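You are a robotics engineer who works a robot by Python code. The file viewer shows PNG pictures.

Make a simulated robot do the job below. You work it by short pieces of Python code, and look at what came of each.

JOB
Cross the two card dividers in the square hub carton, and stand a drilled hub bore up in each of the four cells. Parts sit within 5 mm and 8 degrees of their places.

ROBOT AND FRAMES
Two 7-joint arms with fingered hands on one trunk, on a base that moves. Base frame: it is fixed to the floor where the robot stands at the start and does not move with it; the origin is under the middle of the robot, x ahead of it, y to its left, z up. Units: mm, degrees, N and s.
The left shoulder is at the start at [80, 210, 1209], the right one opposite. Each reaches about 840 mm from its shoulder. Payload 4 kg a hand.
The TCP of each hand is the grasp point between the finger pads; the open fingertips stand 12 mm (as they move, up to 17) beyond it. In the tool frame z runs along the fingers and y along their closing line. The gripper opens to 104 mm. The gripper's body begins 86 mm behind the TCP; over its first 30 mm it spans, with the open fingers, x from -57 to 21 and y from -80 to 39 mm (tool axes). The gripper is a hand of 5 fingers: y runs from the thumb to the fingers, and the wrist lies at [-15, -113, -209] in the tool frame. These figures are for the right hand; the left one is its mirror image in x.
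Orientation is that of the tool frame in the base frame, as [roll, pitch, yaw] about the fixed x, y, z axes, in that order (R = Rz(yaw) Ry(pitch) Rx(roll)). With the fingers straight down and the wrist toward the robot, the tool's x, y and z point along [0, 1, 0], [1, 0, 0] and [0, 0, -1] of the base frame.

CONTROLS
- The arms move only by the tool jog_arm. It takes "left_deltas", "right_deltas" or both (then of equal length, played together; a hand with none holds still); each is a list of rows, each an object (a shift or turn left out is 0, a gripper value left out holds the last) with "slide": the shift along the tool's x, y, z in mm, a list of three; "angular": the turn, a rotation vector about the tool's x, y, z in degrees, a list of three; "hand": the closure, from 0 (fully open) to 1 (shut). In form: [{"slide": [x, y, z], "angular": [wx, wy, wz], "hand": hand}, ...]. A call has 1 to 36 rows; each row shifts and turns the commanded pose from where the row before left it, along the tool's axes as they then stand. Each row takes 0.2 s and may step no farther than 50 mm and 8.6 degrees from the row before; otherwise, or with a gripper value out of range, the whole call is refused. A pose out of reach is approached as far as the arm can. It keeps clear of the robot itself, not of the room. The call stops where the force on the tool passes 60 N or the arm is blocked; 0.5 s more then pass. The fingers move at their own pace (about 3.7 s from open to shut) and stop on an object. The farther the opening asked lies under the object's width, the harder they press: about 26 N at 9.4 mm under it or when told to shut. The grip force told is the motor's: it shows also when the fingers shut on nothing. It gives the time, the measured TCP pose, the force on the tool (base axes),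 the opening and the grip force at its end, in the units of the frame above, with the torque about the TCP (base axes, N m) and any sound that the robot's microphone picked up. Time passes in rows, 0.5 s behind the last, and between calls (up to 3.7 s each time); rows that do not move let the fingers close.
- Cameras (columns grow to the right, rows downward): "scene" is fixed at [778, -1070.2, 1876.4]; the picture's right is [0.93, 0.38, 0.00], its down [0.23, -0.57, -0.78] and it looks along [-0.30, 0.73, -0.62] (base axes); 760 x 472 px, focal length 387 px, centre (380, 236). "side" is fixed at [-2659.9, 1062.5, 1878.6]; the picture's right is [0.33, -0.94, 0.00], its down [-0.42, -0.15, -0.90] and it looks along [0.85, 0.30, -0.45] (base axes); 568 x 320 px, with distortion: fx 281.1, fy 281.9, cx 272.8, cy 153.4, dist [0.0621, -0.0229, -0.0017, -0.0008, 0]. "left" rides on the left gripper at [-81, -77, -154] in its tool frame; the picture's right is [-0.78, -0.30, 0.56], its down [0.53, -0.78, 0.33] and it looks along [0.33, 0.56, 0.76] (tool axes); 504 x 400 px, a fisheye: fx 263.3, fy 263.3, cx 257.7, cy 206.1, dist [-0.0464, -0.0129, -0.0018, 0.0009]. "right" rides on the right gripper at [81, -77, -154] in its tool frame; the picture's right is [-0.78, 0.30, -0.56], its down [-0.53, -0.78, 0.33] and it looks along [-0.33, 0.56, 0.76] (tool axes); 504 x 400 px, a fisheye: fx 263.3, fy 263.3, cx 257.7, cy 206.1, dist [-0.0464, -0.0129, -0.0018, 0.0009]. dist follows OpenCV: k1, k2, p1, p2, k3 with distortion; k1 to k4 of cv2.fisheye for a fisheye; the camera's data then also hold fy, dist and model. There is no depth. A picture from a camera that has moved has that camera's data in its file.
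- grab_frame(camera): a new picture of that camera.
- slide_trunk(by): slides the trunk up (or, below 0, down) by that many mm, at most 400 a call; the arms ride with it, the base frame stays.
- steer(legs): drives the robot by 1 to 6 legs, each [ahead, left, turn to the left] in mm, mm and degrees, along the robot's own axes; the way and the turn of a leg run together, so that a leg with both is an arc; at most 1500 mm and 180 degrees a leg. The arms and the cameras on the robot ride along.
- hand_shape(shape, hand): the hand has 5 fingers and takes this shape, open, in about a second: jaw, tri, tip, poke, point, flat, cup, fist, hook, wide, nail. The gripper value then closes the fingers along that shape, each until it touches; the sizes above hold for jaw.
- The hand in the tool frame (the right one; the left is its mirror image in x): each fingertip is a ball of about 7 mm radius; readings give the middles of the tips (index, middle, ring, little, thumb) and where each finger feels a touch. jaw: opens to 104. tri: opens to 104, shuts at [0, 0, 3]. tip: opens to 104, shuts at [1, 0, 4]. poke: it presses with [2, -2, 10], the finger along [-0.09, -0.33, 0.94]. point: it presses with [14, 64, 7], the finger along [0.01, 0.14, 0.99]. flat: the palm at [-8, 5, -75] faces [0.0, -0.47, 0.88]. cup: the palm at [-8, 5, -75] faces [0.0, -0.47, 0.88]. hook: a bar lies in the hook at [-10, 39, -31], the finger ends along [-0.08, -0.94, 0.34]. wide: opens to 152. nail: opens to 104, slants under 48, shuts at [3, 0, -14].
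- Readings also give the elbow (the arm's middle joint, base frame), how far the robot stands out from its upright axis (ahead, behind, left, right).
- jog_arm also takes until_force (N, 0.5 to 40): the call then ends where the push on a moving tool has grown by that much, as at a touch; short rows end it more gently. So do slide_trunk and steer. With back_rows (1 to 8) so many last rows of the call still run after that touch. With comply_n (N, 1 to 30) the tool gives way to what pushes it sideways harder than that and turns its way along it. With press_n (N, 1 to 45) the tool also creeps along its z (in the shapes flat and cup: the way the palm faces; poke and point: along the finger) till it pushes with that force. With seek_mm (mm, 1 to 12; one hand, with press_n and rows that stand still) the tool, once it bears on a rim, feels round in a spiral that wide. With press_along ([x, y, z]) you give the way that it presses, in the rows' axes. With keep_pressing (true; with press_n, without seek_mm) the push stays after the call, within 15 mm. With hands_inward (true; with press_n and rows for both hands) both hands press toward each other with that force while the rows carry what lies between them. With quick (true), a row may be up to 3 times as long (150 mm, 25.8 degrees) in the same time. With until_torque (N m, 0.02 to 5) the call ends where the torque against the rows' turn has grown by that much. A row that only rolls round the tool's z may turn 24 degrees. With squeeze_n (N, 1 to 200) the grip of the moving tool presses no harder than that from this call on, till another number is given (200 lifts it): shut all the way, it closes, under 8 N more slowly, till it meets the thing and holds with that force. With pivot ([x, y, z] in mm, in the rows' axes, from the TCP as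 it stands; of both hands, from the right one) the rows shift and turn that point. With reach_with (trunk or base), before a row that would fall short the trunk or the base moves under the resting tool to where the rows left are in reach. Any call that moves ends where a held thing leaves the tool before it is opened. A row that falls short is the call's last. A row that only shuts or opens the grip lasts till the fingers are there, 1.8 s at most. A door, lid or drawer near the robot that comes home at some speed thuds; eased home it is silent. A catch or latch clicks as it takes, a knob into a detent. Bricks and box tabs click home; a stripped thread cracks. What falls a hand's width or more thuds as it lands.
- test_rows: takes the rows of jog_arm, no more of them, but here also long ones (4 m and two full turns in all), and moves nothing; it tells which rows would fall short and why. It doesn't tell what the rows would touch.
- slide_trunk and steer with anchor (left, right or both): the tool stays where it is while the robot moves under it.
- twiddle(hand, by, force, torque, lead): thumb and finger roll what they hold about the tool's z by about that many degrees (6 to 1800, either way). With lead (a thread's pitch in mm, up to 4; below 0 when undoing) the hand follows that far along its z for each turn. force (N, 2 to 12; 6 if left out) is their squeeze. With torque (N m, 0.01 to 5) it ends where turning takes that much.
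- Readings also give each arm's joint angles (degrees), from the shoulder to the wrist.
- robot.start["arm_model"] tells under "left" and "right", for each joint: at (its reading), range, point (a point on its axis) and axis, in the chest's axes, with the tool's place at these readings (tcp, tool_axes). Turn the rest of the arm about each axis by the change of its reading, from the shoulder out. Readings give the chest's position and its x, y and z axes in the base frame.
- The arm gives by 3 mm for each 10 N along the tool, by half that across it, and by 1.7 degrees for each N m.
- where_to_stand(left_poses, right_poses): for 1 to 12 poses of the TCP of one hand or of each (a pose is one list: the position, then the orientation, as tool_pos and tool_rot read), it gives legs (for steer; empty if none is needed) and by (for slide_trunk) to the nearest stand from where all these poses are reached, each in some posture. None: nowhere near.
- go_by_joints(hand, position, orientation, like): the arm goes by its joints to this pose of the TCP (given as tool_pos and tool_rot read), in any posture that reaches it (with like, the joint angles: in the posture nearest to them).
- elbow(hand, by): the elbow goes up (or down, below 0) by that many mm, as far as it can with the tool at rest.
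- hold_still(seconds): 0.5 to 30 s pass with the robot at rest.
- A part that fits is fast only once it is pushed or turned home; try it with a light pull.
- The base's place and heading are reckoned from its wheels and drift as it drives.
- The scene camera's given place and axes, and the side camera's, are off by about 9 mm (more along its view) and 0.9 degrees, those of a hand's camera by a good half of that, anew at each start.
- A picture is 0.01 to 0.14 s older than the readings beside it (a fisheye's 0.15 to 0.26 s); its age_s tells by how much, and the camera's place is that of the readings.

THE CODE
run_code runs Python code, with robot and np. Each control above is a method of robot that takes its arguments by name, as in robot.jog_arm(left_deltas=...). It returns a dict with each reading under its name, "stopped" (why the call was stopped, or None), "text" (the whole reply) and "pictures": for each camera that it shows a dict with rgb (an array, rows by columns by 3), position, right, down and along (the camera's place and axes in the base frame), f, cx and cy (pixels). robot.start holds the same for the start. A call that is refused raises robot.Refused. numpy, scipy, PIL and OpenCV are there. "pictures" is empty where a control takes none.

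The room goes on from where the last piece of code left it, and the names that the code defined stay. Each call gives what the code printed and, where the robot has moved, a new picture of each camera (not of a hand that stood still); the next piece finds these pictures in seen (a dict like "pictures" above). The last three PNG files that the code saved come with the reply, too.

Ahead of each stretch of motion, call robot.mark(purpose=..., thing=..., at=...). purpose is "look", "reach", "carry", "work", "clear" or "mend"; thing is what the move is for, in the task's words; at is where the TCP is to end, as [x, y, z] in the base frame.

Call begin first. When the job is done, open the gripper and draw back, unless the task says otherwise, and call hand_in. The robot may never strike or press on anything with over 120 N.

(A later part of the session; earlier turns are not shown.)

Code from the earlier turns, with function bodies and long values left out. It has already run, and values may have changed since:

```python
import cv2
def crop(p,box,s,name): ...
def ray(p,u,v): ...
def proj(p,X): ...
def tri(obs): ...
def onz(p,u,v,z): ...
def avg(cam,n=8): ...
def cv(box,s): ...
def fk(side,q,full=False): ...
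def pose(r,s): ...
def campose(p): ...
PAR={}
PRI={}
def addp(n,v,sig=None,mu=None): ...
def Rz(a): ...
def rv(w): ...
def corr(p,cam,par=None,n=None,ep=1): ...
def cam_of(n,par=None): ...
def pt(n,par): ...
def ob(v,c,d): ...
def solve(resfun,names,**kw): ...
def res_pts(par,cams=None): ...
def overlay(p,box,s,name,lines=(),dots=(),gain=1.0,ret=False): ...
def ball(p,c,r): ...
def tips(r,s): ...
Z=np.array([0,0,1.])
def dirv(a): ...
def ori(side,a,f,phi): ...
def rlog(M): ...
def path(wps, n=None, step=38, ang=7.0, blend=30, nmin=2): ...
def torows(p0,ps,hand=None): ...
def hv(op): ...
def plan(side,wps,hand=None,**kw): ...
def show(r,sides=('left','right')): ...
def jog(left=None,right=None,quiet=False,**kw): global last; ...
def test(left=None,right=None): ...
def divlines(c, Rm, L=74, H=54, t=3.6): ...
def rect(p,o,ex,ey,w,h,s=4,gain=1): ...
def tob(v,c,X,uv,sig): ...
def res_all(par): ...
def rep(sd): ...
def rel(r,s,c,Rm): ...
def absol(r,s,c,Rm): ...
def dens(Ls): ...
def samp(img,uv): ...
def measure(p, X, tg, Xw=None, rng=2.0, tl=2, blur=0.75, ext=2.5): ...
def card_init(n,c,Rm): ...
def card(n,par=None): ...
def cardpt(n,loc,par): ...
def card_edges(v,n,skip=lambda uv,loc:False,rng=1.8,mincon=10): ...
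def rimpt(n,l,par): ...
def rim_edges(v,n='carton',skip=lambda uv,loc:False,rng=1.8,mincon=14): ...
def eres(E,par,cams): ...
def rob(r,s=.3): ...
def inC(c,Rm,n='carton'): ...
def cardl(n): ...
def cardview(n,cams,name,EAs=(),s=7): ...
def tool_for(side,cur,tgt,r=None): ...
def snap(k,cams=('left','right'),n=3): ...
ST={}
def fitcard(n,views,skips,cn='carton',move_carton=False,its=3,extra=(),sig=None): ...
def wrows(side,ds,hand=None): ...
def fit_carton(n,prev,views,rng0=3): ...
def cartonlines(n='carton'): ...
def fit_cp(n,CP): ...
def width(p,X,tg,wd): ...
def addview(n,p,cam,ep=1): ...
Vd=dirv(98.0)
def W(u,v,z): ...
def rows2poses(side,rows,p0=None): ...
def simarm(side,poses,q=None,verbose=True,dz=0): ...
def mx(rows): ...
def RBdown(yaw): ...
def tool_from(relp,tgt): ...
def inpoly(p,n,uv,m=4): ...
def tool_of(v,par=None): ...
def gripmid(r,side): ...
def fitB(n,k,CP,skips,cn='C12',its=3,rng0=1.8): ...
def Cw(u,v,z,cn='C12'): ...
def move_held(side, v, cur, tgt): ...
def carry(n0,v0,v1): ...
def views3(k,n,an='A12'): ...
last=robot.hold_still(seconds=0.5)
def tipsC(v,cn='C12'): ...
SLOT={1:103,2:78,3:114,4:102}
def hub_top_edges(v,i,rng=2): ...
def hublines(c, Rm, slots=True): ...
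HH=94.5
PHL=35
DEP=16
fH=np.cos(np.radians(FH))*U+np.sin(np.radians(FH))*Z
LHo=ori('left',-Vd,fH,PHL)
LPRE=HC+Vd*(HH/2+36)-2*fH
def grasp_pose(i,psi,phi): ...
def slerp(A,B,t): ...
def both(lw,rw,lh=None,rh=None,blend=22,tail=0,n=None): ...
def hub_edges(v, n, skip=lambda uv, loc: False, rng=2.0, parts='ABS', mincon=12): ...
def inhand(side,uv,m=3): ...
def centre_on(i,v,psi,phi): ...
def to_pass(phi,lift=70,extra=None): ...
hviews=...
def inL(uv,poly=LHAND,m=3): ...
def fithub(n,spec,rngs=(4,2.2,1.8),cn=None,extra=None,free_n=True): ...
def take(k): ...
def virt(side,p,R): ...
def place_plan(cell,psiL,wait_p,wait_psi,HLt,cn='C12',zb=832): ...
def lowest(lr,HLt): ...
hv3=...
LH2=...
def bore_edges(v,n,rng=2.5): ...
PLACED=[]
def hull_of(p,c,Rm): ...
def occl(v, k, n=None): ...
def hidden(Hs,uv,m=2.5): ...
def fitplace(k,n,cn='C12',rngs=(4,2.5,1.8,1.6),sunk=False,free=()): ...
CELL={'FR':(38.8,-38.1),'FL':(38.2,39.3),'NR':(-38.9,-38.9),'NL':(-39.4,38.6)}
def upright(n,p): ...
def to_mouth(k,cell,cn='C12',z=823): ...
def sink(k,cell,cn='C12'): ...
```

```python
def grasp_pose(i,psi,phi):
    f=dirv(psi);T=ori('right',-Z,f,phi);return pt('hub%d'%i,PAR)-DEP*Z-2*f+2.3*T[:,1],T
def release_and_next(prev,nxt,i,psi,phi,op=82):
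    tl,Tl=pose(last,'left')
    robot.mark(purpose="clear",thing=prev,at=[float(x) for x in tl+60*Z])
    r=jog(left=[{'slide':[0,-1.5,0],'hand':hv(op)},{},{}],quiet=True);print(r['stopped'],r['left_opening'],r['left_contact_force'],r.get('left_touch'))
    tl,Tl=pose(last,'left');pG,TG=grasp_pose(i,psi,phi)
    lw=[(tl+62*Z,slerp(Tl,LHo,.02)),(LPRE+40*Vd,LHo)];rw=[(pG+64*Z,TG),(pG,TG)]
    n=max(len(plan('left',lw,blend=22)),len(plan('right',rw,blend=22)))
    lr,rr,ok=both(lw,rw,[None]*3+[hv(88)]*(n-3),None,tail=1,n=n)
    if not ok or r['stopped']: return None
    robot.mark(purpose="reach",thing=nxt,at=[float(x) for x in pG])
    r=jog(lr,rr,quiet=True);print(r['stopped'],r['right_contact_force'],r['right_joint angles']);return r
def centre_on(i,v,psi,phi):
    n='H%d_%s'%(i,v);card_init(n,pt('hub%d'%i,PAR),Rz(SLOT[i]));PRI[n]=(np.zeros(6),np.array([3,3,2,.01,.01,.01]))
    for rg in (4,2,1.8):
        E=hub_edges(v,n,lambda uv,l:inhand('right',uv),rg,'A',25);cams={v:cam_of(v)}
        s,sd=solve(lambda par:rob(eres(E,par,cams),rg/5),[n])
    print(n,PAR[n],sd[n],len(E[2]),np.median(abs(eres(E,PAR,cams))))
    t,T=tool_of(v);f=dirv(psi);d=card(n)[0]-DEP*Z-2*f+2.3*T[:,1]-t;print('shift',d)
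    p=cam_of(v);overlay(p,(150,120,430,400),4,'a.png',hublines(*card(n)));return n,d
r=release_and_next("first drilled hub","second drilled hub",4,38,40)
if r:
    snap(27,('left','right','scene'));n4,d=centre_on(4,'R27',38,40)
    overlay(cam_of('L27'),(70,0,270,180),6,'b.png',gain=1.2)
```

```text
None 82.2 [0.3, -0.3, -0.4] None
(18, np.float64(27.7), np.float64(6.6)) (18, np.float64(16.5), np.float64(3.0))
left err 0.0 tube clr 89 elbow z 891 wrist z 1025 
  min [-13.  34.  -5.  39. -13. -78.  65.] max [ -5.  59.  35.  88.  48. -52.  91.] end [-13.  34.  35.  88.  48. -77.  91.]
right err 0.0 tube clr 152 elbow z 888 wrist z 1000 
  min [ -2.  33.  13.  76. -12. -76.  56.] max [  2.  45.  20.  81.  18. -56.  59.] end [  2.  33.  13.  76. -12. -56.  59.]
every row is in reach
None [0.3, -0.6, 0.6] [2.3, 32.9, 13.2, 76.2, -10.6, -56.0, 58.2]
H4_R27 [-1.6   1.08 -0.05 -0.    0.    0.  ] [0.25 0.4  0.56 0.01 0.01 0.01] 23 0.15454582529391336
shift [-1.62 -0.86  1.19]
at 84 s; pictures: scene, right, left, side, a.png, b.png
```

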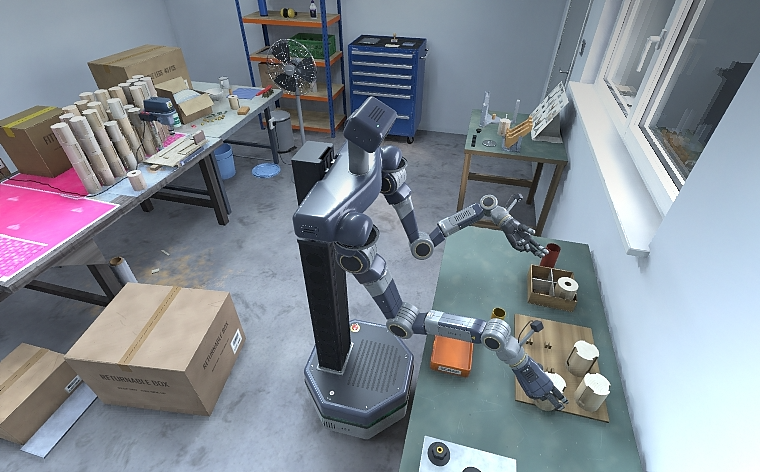

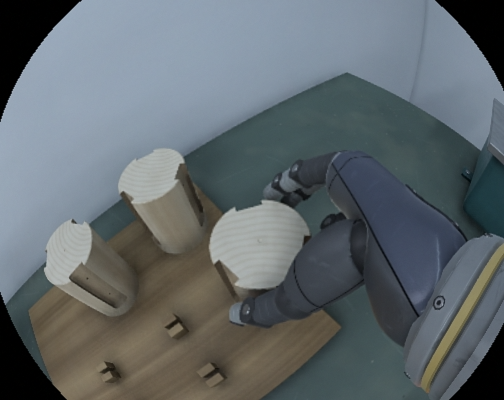

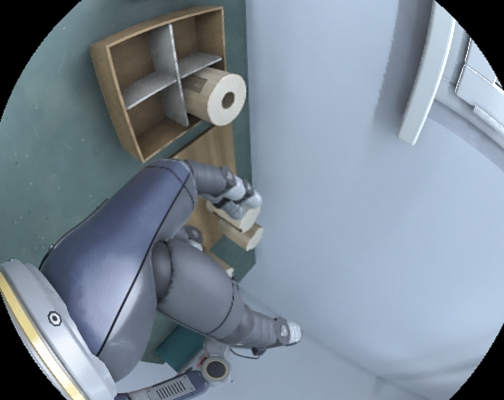

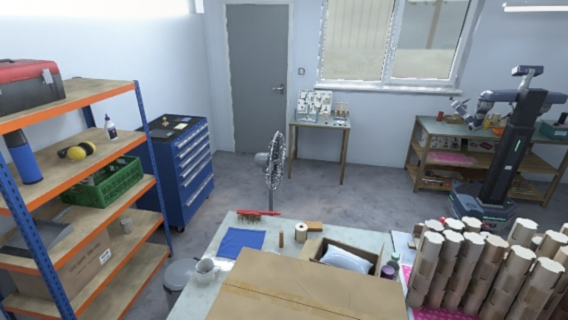

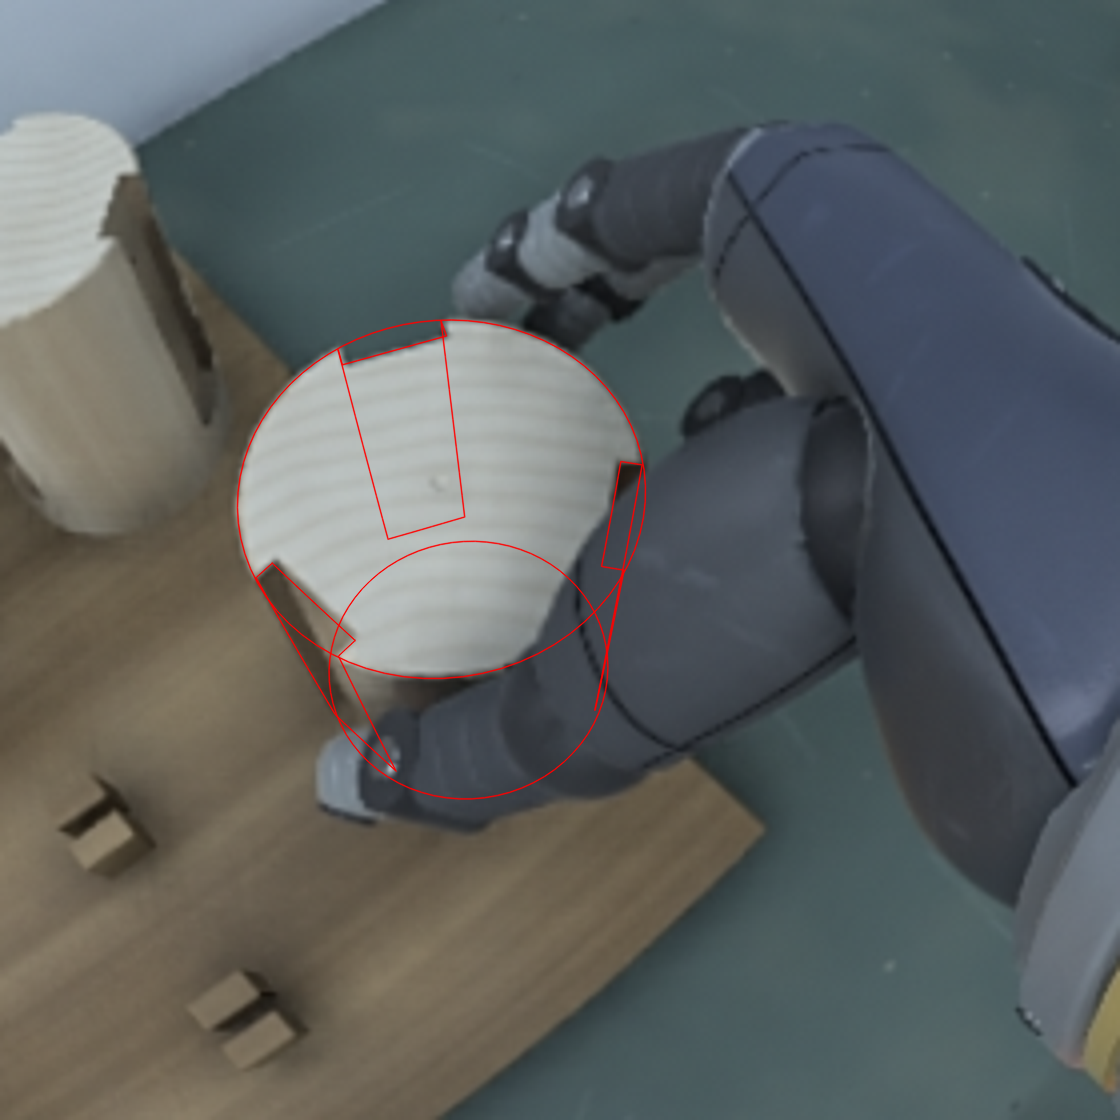

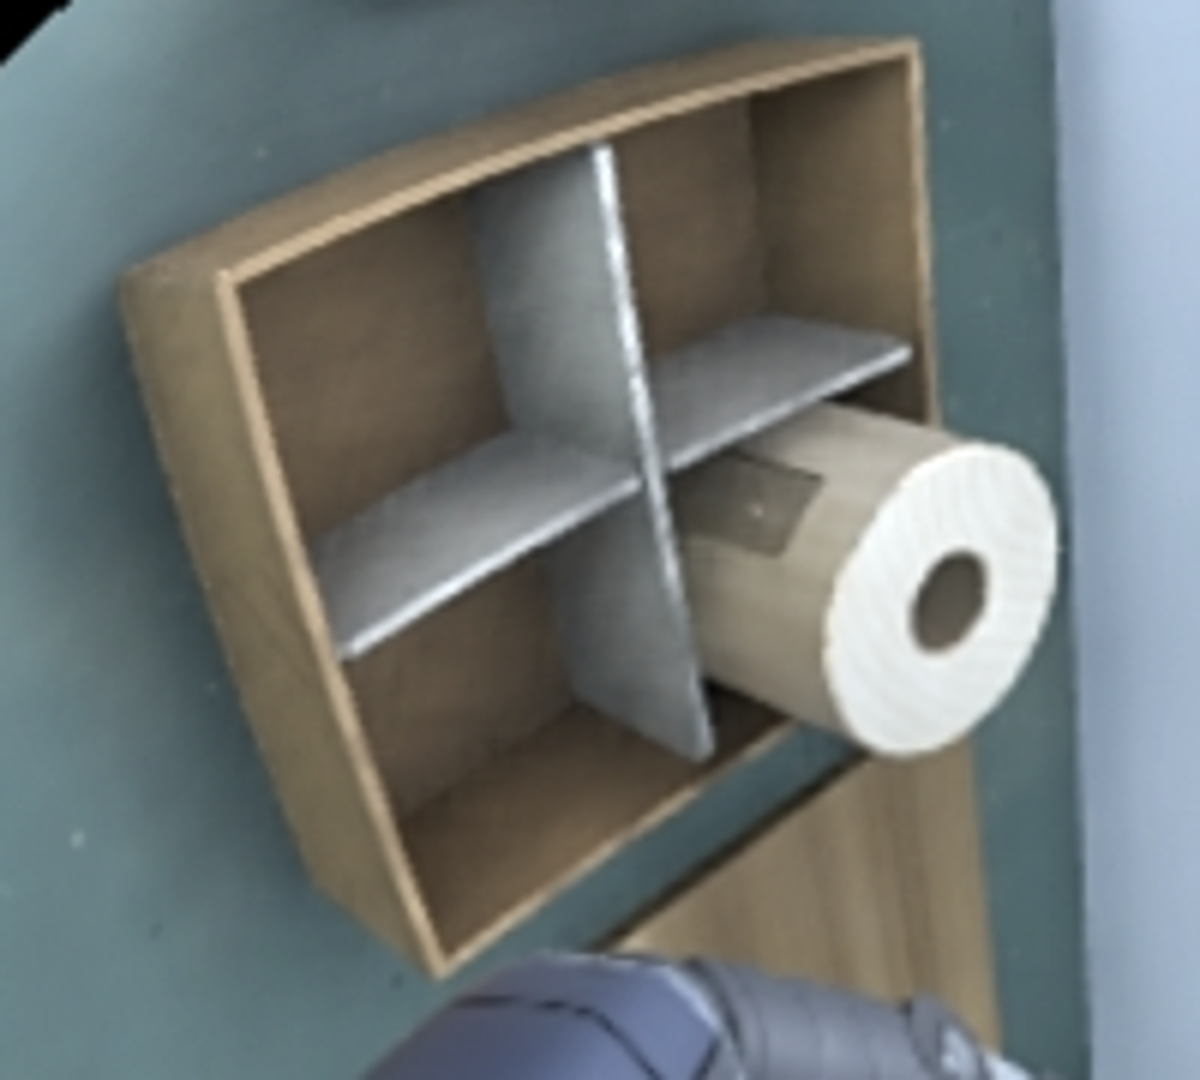

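```python
card_init('P1',Cw(*CELL['FR'],765.8),upright('H25',0)[1]);PLACED.append('P1')
t,T=tool_of('L25');HL_seen=(T.T@(card('H25')[0]-t),T.T@card('H25')[1])
def grip_and_pass(k,n,d,phi,thing):
    t,T=tool_of('R%d'%k);Ht=(T.T@(card(n)[0]-t-d),T.T@card(n)[1])
    r=jog(right=wrows('right',[d],hv(78))+[{'hand':1.0}],squeeze_n=14,quiet=True);print(r['stopped'],r['right_opening'],r.get('right_touch'),r['right_contact_force'])
    if r['stopped'] or not 60<r['right_opening']<70 or sum(x is not None for x in r['right_touch'])!=3: return None
    lr,rr,ok,pR=to_pass(phi,lift=85)
    if not ok: return None
    robot.mark(purpose="carry",thing=thing,at=[float(x) for x in pR])
    r=jog(lr,rr,quiet=True);print(r['stopped'],r['right_opening'],r['right_mean force'])
    snap(k+1,('left','right'));t,T=tool_of('R%d'%(k+1));card_init('H%d'%(k+1),t+T@Ht[0],T@Ht[1]);return r
def take(k,spin=0):
    n='H%d'%k;PRI[n]=(np.zeros(6),np.array([3,3,3,4,4,.01]))
    fithub(n,[('L%d'%k,'B',lambda uv,l:inL(uv)),('R%d'%k,'A',lambda uv,l:inhand('right',uv))],rngs=(5,3,2,1.8))
    c,Rm=card(n);a=Rm[:,2];f=fH-a*(a@fH);f/=np.linalg.norm(f);f=rv(a*spin)@f;TG=ori('left',a,f,PHL)
    pG=c-a*(HH-DEP)-1.5*f+3.8*TG[:,1];t,T=tool_of('L%d'%k);p,R=pose(last,'left')
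    print('move',np.array([(pG-t)@x for x in (fH,TG[:,1],Vd)]),rlog(T.T@TG))
    return (p+R@T.T@(pG-t),R@T.T@TG),(TG.T@(c-pG),TG.T@Rm)
r=grip_and_pass(27,n4,d,40,"second drilled hub")
if r: tg,HL_t=take(28);hviews(28,'H28')
```

```text
None 64.1 [[8.5, 31.1, 3.1], [-8.0, 31.4, 3.9], None, None, [1.3, -38.1, 4.2]] [0.7, -0.2, -0.2]
(19, np.float64(2.6), np.float64(0.0)) (19, np.float64(35.8), np.float64(6.6))
left err 0.0 tube clr 175 elbow z 888 wrist z 1034 
  min [-19.  32.  34.  88.  45. -77.  91.] max [-14.  33.  35.  89.  48. -71.  94.] end [-19.  32.  34.  89.  45. -71.  94.]
right err 0.0 tube clr 77 elbow z 882 wrist z 1014 
  min [-30.  30.  13.  77. -10. -80.  56.] max [  3.  42.  36.  92.  39. -58. 102.] end [-30.  30.  36.  91.  39. -59. 102.]
every row is in reach
None 63.9 [-0.01, -0.09, -1.51]
[('L28', 26, 0.19), ('R28', 13, 0.16)]
H28 [-1.34  0.04 -2.25  0.97 -3.22 -0.  ] [0.98 1.27 0.86 1.15 0.78 0.01]
n_L28 [-0.03  0.12  0.13 -0.02 -0.    0.  ] [0.58 0.58 0.57 0.13 0.13 0.13]
n_R28 [-0.06  0.06  0.06 -0.01 -0.01  0.  ] [0.56 0.56 0.59 0.13 0.12 0.13]
move [  1.05  -0.43 -48.38] [-2.07  0.93  2.07]
at 90 s; pictures: scene, right, left, side, a.png, b.png
```

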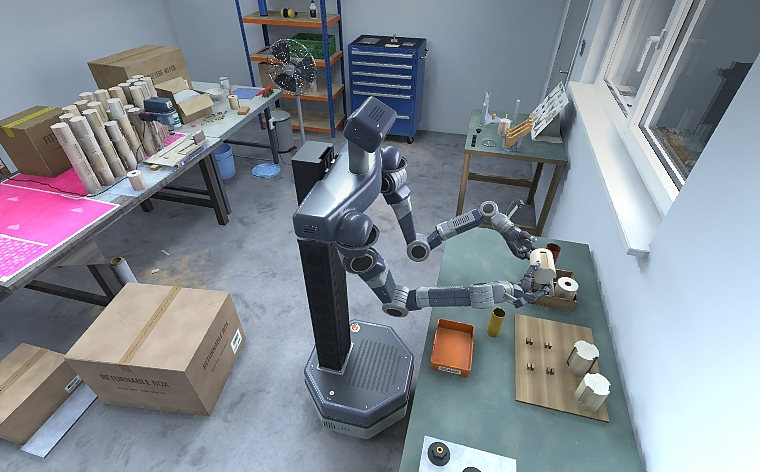

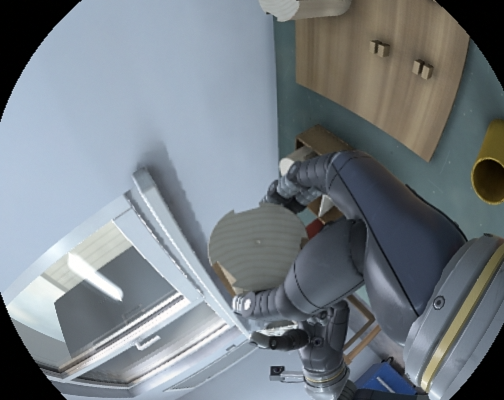

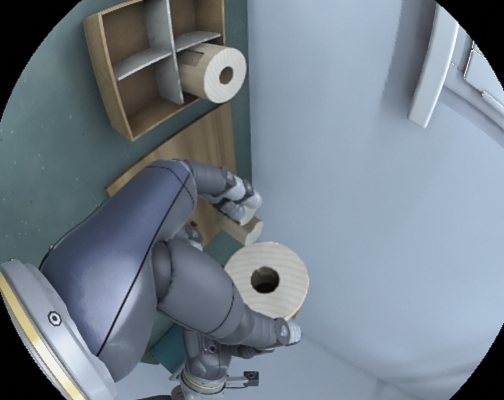

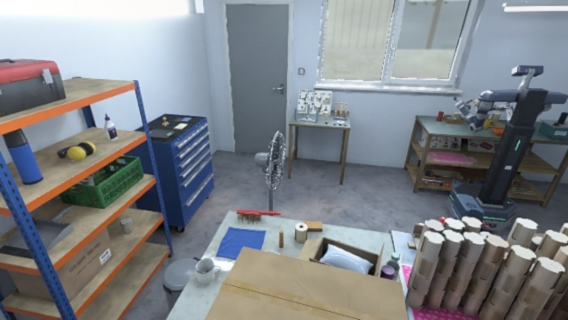

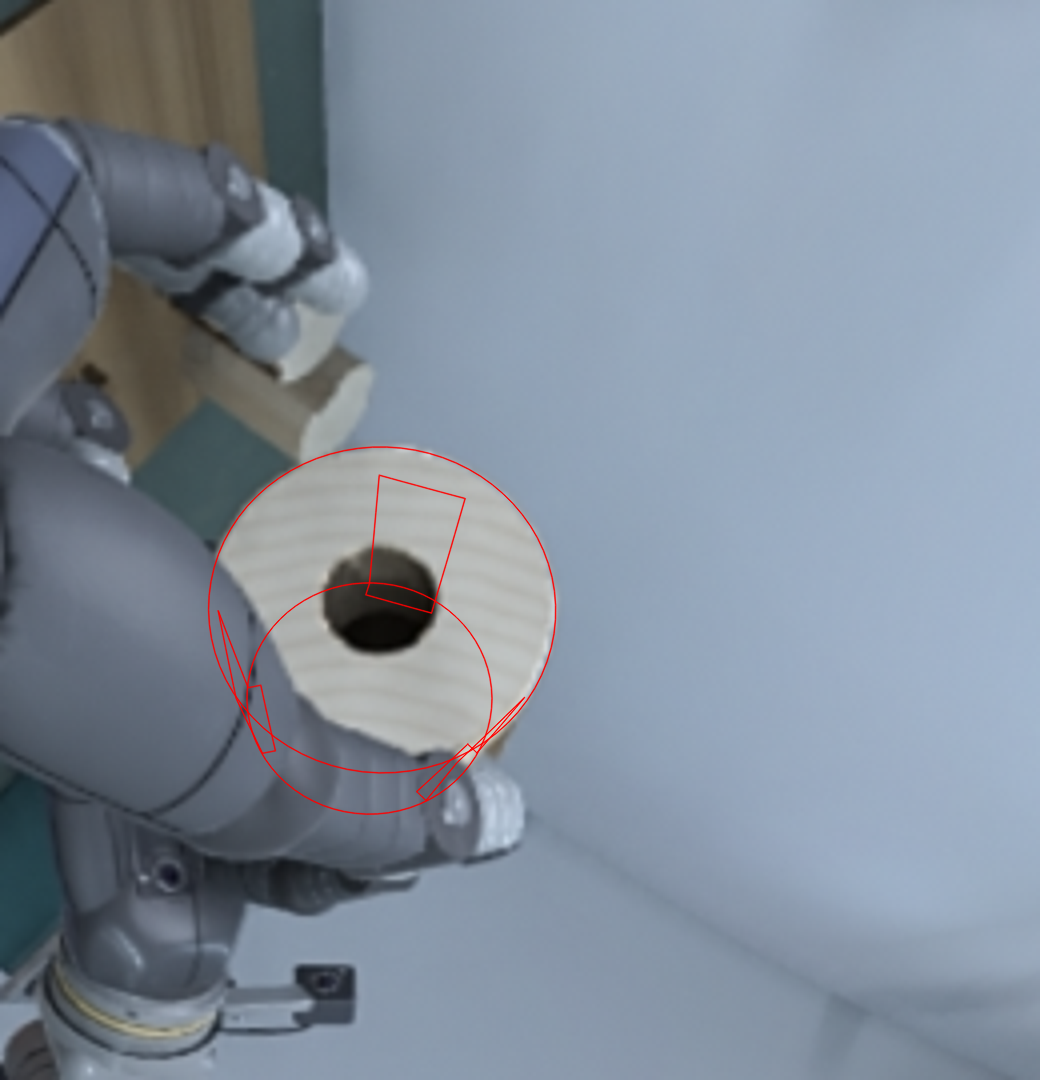

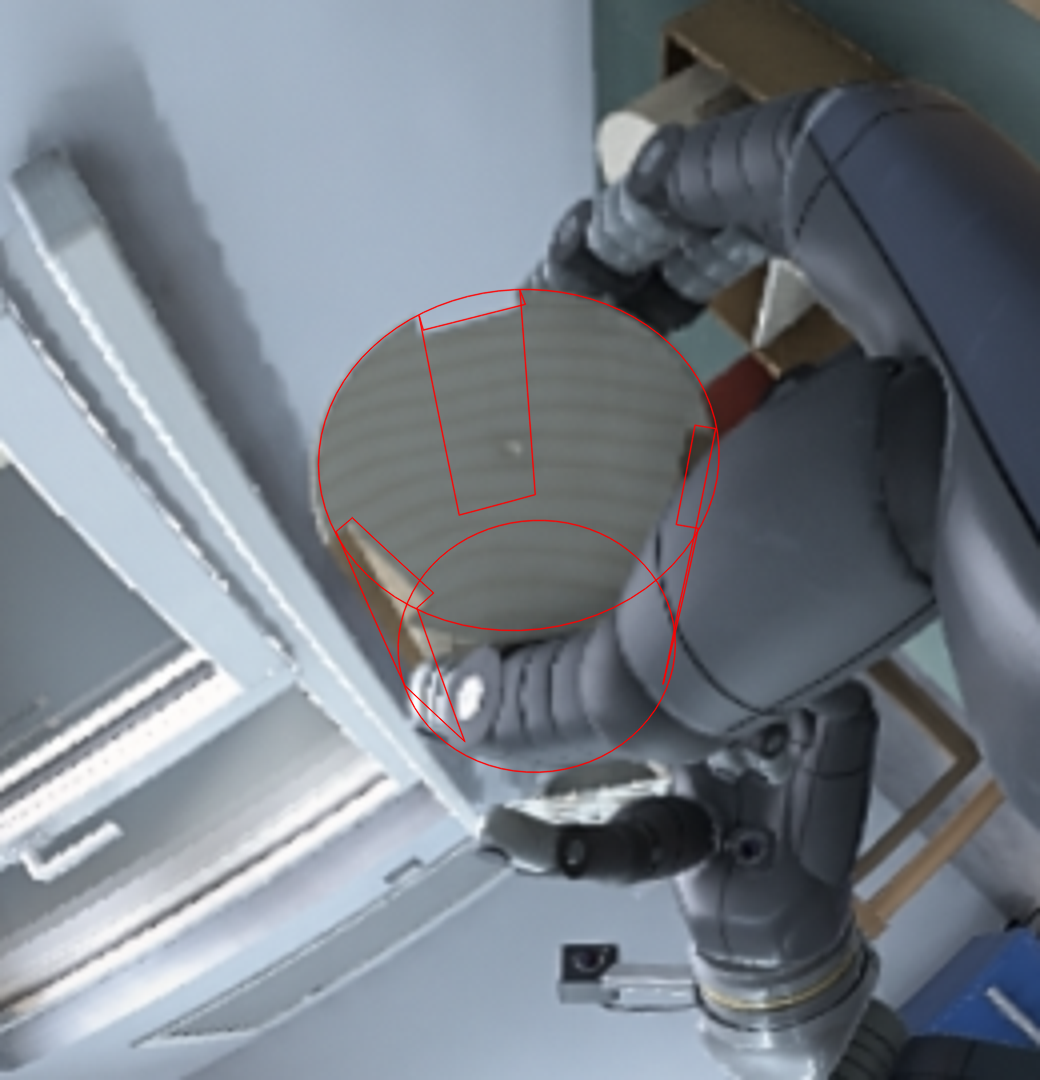

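```python
def take(k,dot=None,spin=0):
    n='H%d'%k;PAR[n]=np.zeros(6);PRI[n]=(np.zeros(6),np.array([1.5,1.5,1,2.5,2.5,.01]));vl,vr='L%d'%k,'R%d'%k
    spec=[(vl,'B',lambda uv,l:inL(uv)),(vr,'A',lambda uv,l:inhand('right',uv))]
    fithub(n,spec,rngs=(5,3))
    EB=bore_edges(vl,n)
    def ex(par):
        o=[rob(eres(EB,par,{vl:cam_of(vl,par)}))]
        if dot is not None: o.append((proj(cam_of(vr,par),card(n,par)[0])[0]-dot)/.5)
        return np.concatenate(o)
    fithub(n,spec,rngs=(2,1.8),extra=ex)
    c,Rm=card(n);a=Rm[:,2];f=fH-a*(a@fH);f/=np.linalg.norm(f);f=rv(a*spin)@f;TG=ori('left',a,f,PHL)
    pG=c-a*(HH-DEP)-1.5*f+3.8*TG[:,1];t,T=tool_of(vl);p,R=pose(last,'left')
    print('move',np.array([(pG-t)@x for x in (fH,TG[:,1],Vd)]),rlog(T.T@TG))
    return (p+R@T.T@(pG-t),R@T.T@TG),(TG.T@(c-pG),TG.T@Rm)
def left_take(tg,thing):
    robot.mark(purpose="reach",thing=thing,at=[float(x) for x in tg[0]])
    r=jog(left=plan('left',[tg],hand=hv(82),n=5)+[{'hand':1.0}],squeeze_n=14,quiet=True)
    print(r['stopped'],r['left_opening'],r.get('left_touch'),r['left_contact_force'],r['right_contact_force']);return r
tg,HL_t=take(28,np.array(cv((130,130),4)(512,448)));hviews(28,'H28')
r=left_take(tg,"second drilled hub")
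```

```text
[('L28', 26, 0.32), ('R28', 15, 0.11)]
H28 [ 0.07  1.24 -0.71 -0.37 -1.87 -0.  ] [0.8  0.91 0.69 0.93 0.72 0.01]
n_L28 [-0.07  0.11  0.23 -0.01 -0.01  0.  ] [0.58 0.57 0.58 0.13 0.13 0.13]
n_R28 [-0.21 -0.08  0.07  0.01 -0.04  0.01] [0.54 0.53 0.59 0.12 0.12 0.13]
[('L28', 24, 0.32), ('R28', 13, 0.13)]
H28 [ 0.53  0.37 -0.91  0.66 -1.   -0.  ] [0.67 0.69 0.59 0.49 0.51 0.01]
n_L28 [-0.45  0.01  0.19  0.01 -0.09  0.03] [0.55 0.55 0.55 0.12 0.12 0.13]
n_R28 [-0.44 -0.08 -0.11  0.01 -0.08  0.02] [0.52 0.52 0.57 0.12 0.12 0.13]
move [  1.2    2.01 -49.82] [-0.27  0.15  0.86]
None 62.7 [[-7.5, 31.2, 2.7], [8.6, 31.4, 3.4], None, None, [0.1, -37.1, 2.5]] [-1.3, -0.4, 2.0] [1.7, -0.5, -3.4]
at 94 s; pictures: scene, left, side, a.png, b.png
```

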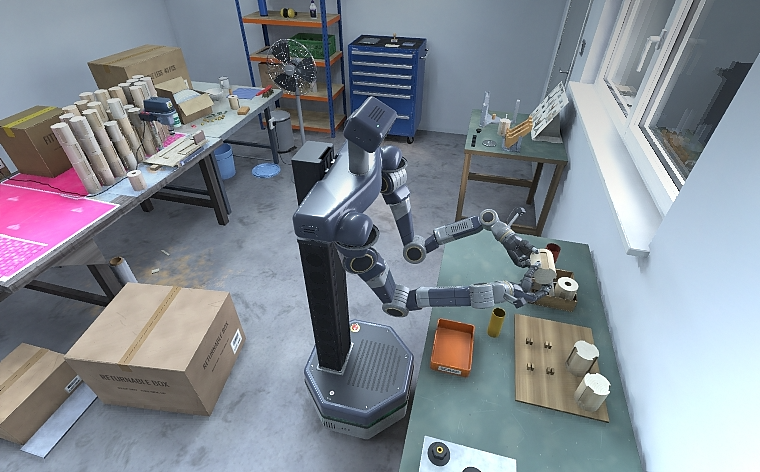

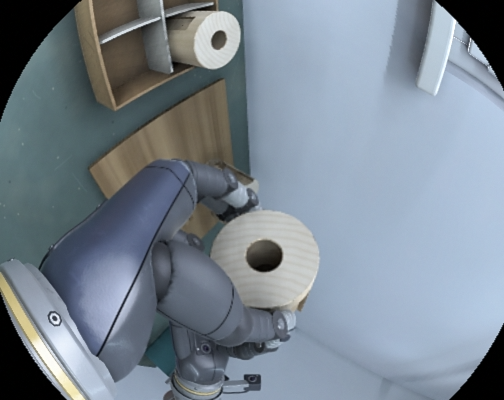

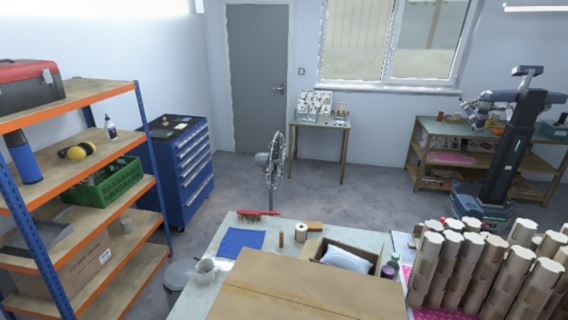

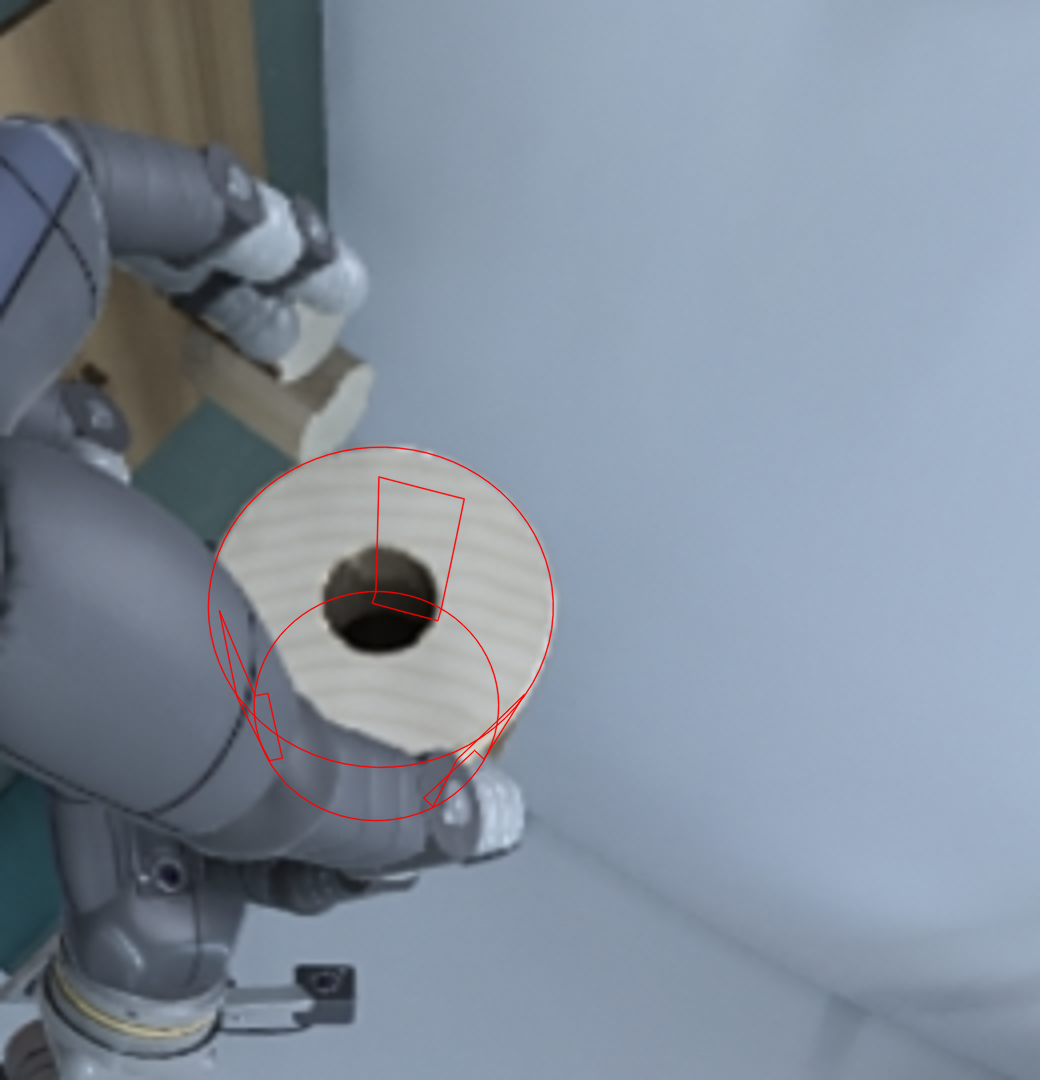

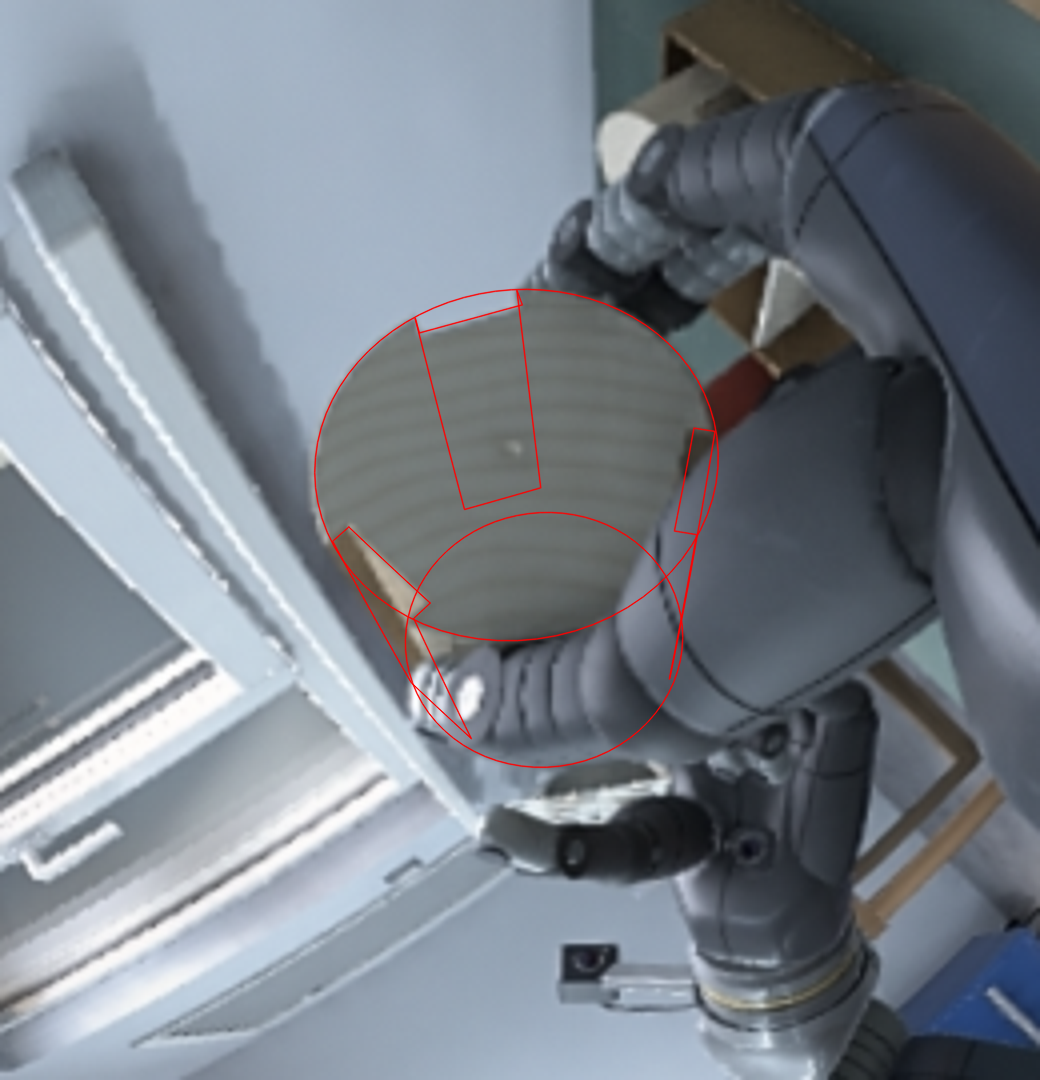

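```python
def pass_on(k,cell,psiL,HLt,thing,wait_p,wait_psi,zb):
    robot.mark(purpose="clear",thing=thing,at=[float(x) for x in wait_p])
    r=jog(right=[{'hand':hv(86)}],quiet=True);print(r['stopped'],r['left_touch'],r['left_opening'])
    if r['stopped']: return None
    lr,rr,ok,pL=place_plan(cell,psiL,wait_p,wait_psi,HLt,zb=zb);lowest(lr,HLt)
    if not ok: return None
    robot.mark(purpose="carry",thing=thing,at=[float(x) for x in pL-(zb-766)*Z])
    r=jog(lr,rr,quiet=True);print(r['stopped'],r['left_joint angles'],r['left_opening'])
    snap(k,('left','right','scene'));t,T=tool_of('L%d'%k);card_init('H%d'%k,t+T@HLt[0],T@HLt[1])
    fitplace(k,'H%d'%k,rngs=(5,3.5,2.5,1.8,1.6));hv3(k,'H%d'%k);return r
r=pass_on(29,'NR',-33,HL_t,"second drilled hub",[1010,-195,965],64,866)
```

```text
None [[-7.7, 32.5, 2.4], [7.2, 32.0, 4.0], None, None, [1.7, -37.0, 3.0]] 62.8
[[154. 353.]
 [105. 356.]]
(17, np.float64(24.5), np.float64(6.9)) (17, np.float64(19.9), np.float64(4.8))
left err 0.0 tube clr 162 elbow z 888 wrist z 1035 
  min [-23.  32.  -3.  74. -16. -83.  70.] max [ -9.  50.  32.  89.  42. -67.  96.] end [ -9.  48.  -3.  74. -16. -76.  71.]
right err 0.0 tube clr 77 elbow z 883 wrist z 1028 
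  min [-29.  30.  20.  72.  20. -76.  54.] max [ -2.  47.  36.  91.  40. -61. 101.] end [ -2.  47.  20.  72.  20. -74.  54.]
every row is in reach
[[ -93.  -91.  -87.  -83.  -80.  -76.  -72.  -68.  -64.  -60.  -56.  -52.  -47.  -42.  -39.  -39.  -39.]
 [-189. -175. -168. -160. -151. -141. -130. -118. -105.  -92.  -78.  -64.  -50.  -43.  -39.  -39.  -39.]
 [ 981.  973.  962.  952.  943.  935.  927.  921.  916.  912.  909.  908.  900.  878.  866.  866.  866.]]
None [-9.7, 47.3, -3.0, 75.3, -16.7, -76.8, 70.9] 62.0
[('L29', 33, 0.25), ('L29', 4, 0.19), ('R29', 55, 0.16), ('R29', 33, 0.1), ('S29', 39, 0.19), ('L29', 23, 0.11)]
H29 [ 1.33 -0.61 -0.76  0.27  1.79 -0.  ] [0.62 0.45 0.47 0.32 0.28 0.01]
borer [11.65] [0.08]
n_L29 [ 0.    0.23 -1.09 -0.06  0.02  0.  ] [0.56 0.48 0.63 0.11 0.1  0.12]
n_R29 [-1.23  1.16  0.07 -0.12 -0.09 -0.04] [0.67 0.73 0.77 0.09 0.09 0.1 ]
bottom [-37.53 -42.82 867.16] top [-37.3  -40.06 961.61] lean deg [0.14 1.67]
at 100 s; pictures: scene, right, left, side, a.png, b.png, c.png
```

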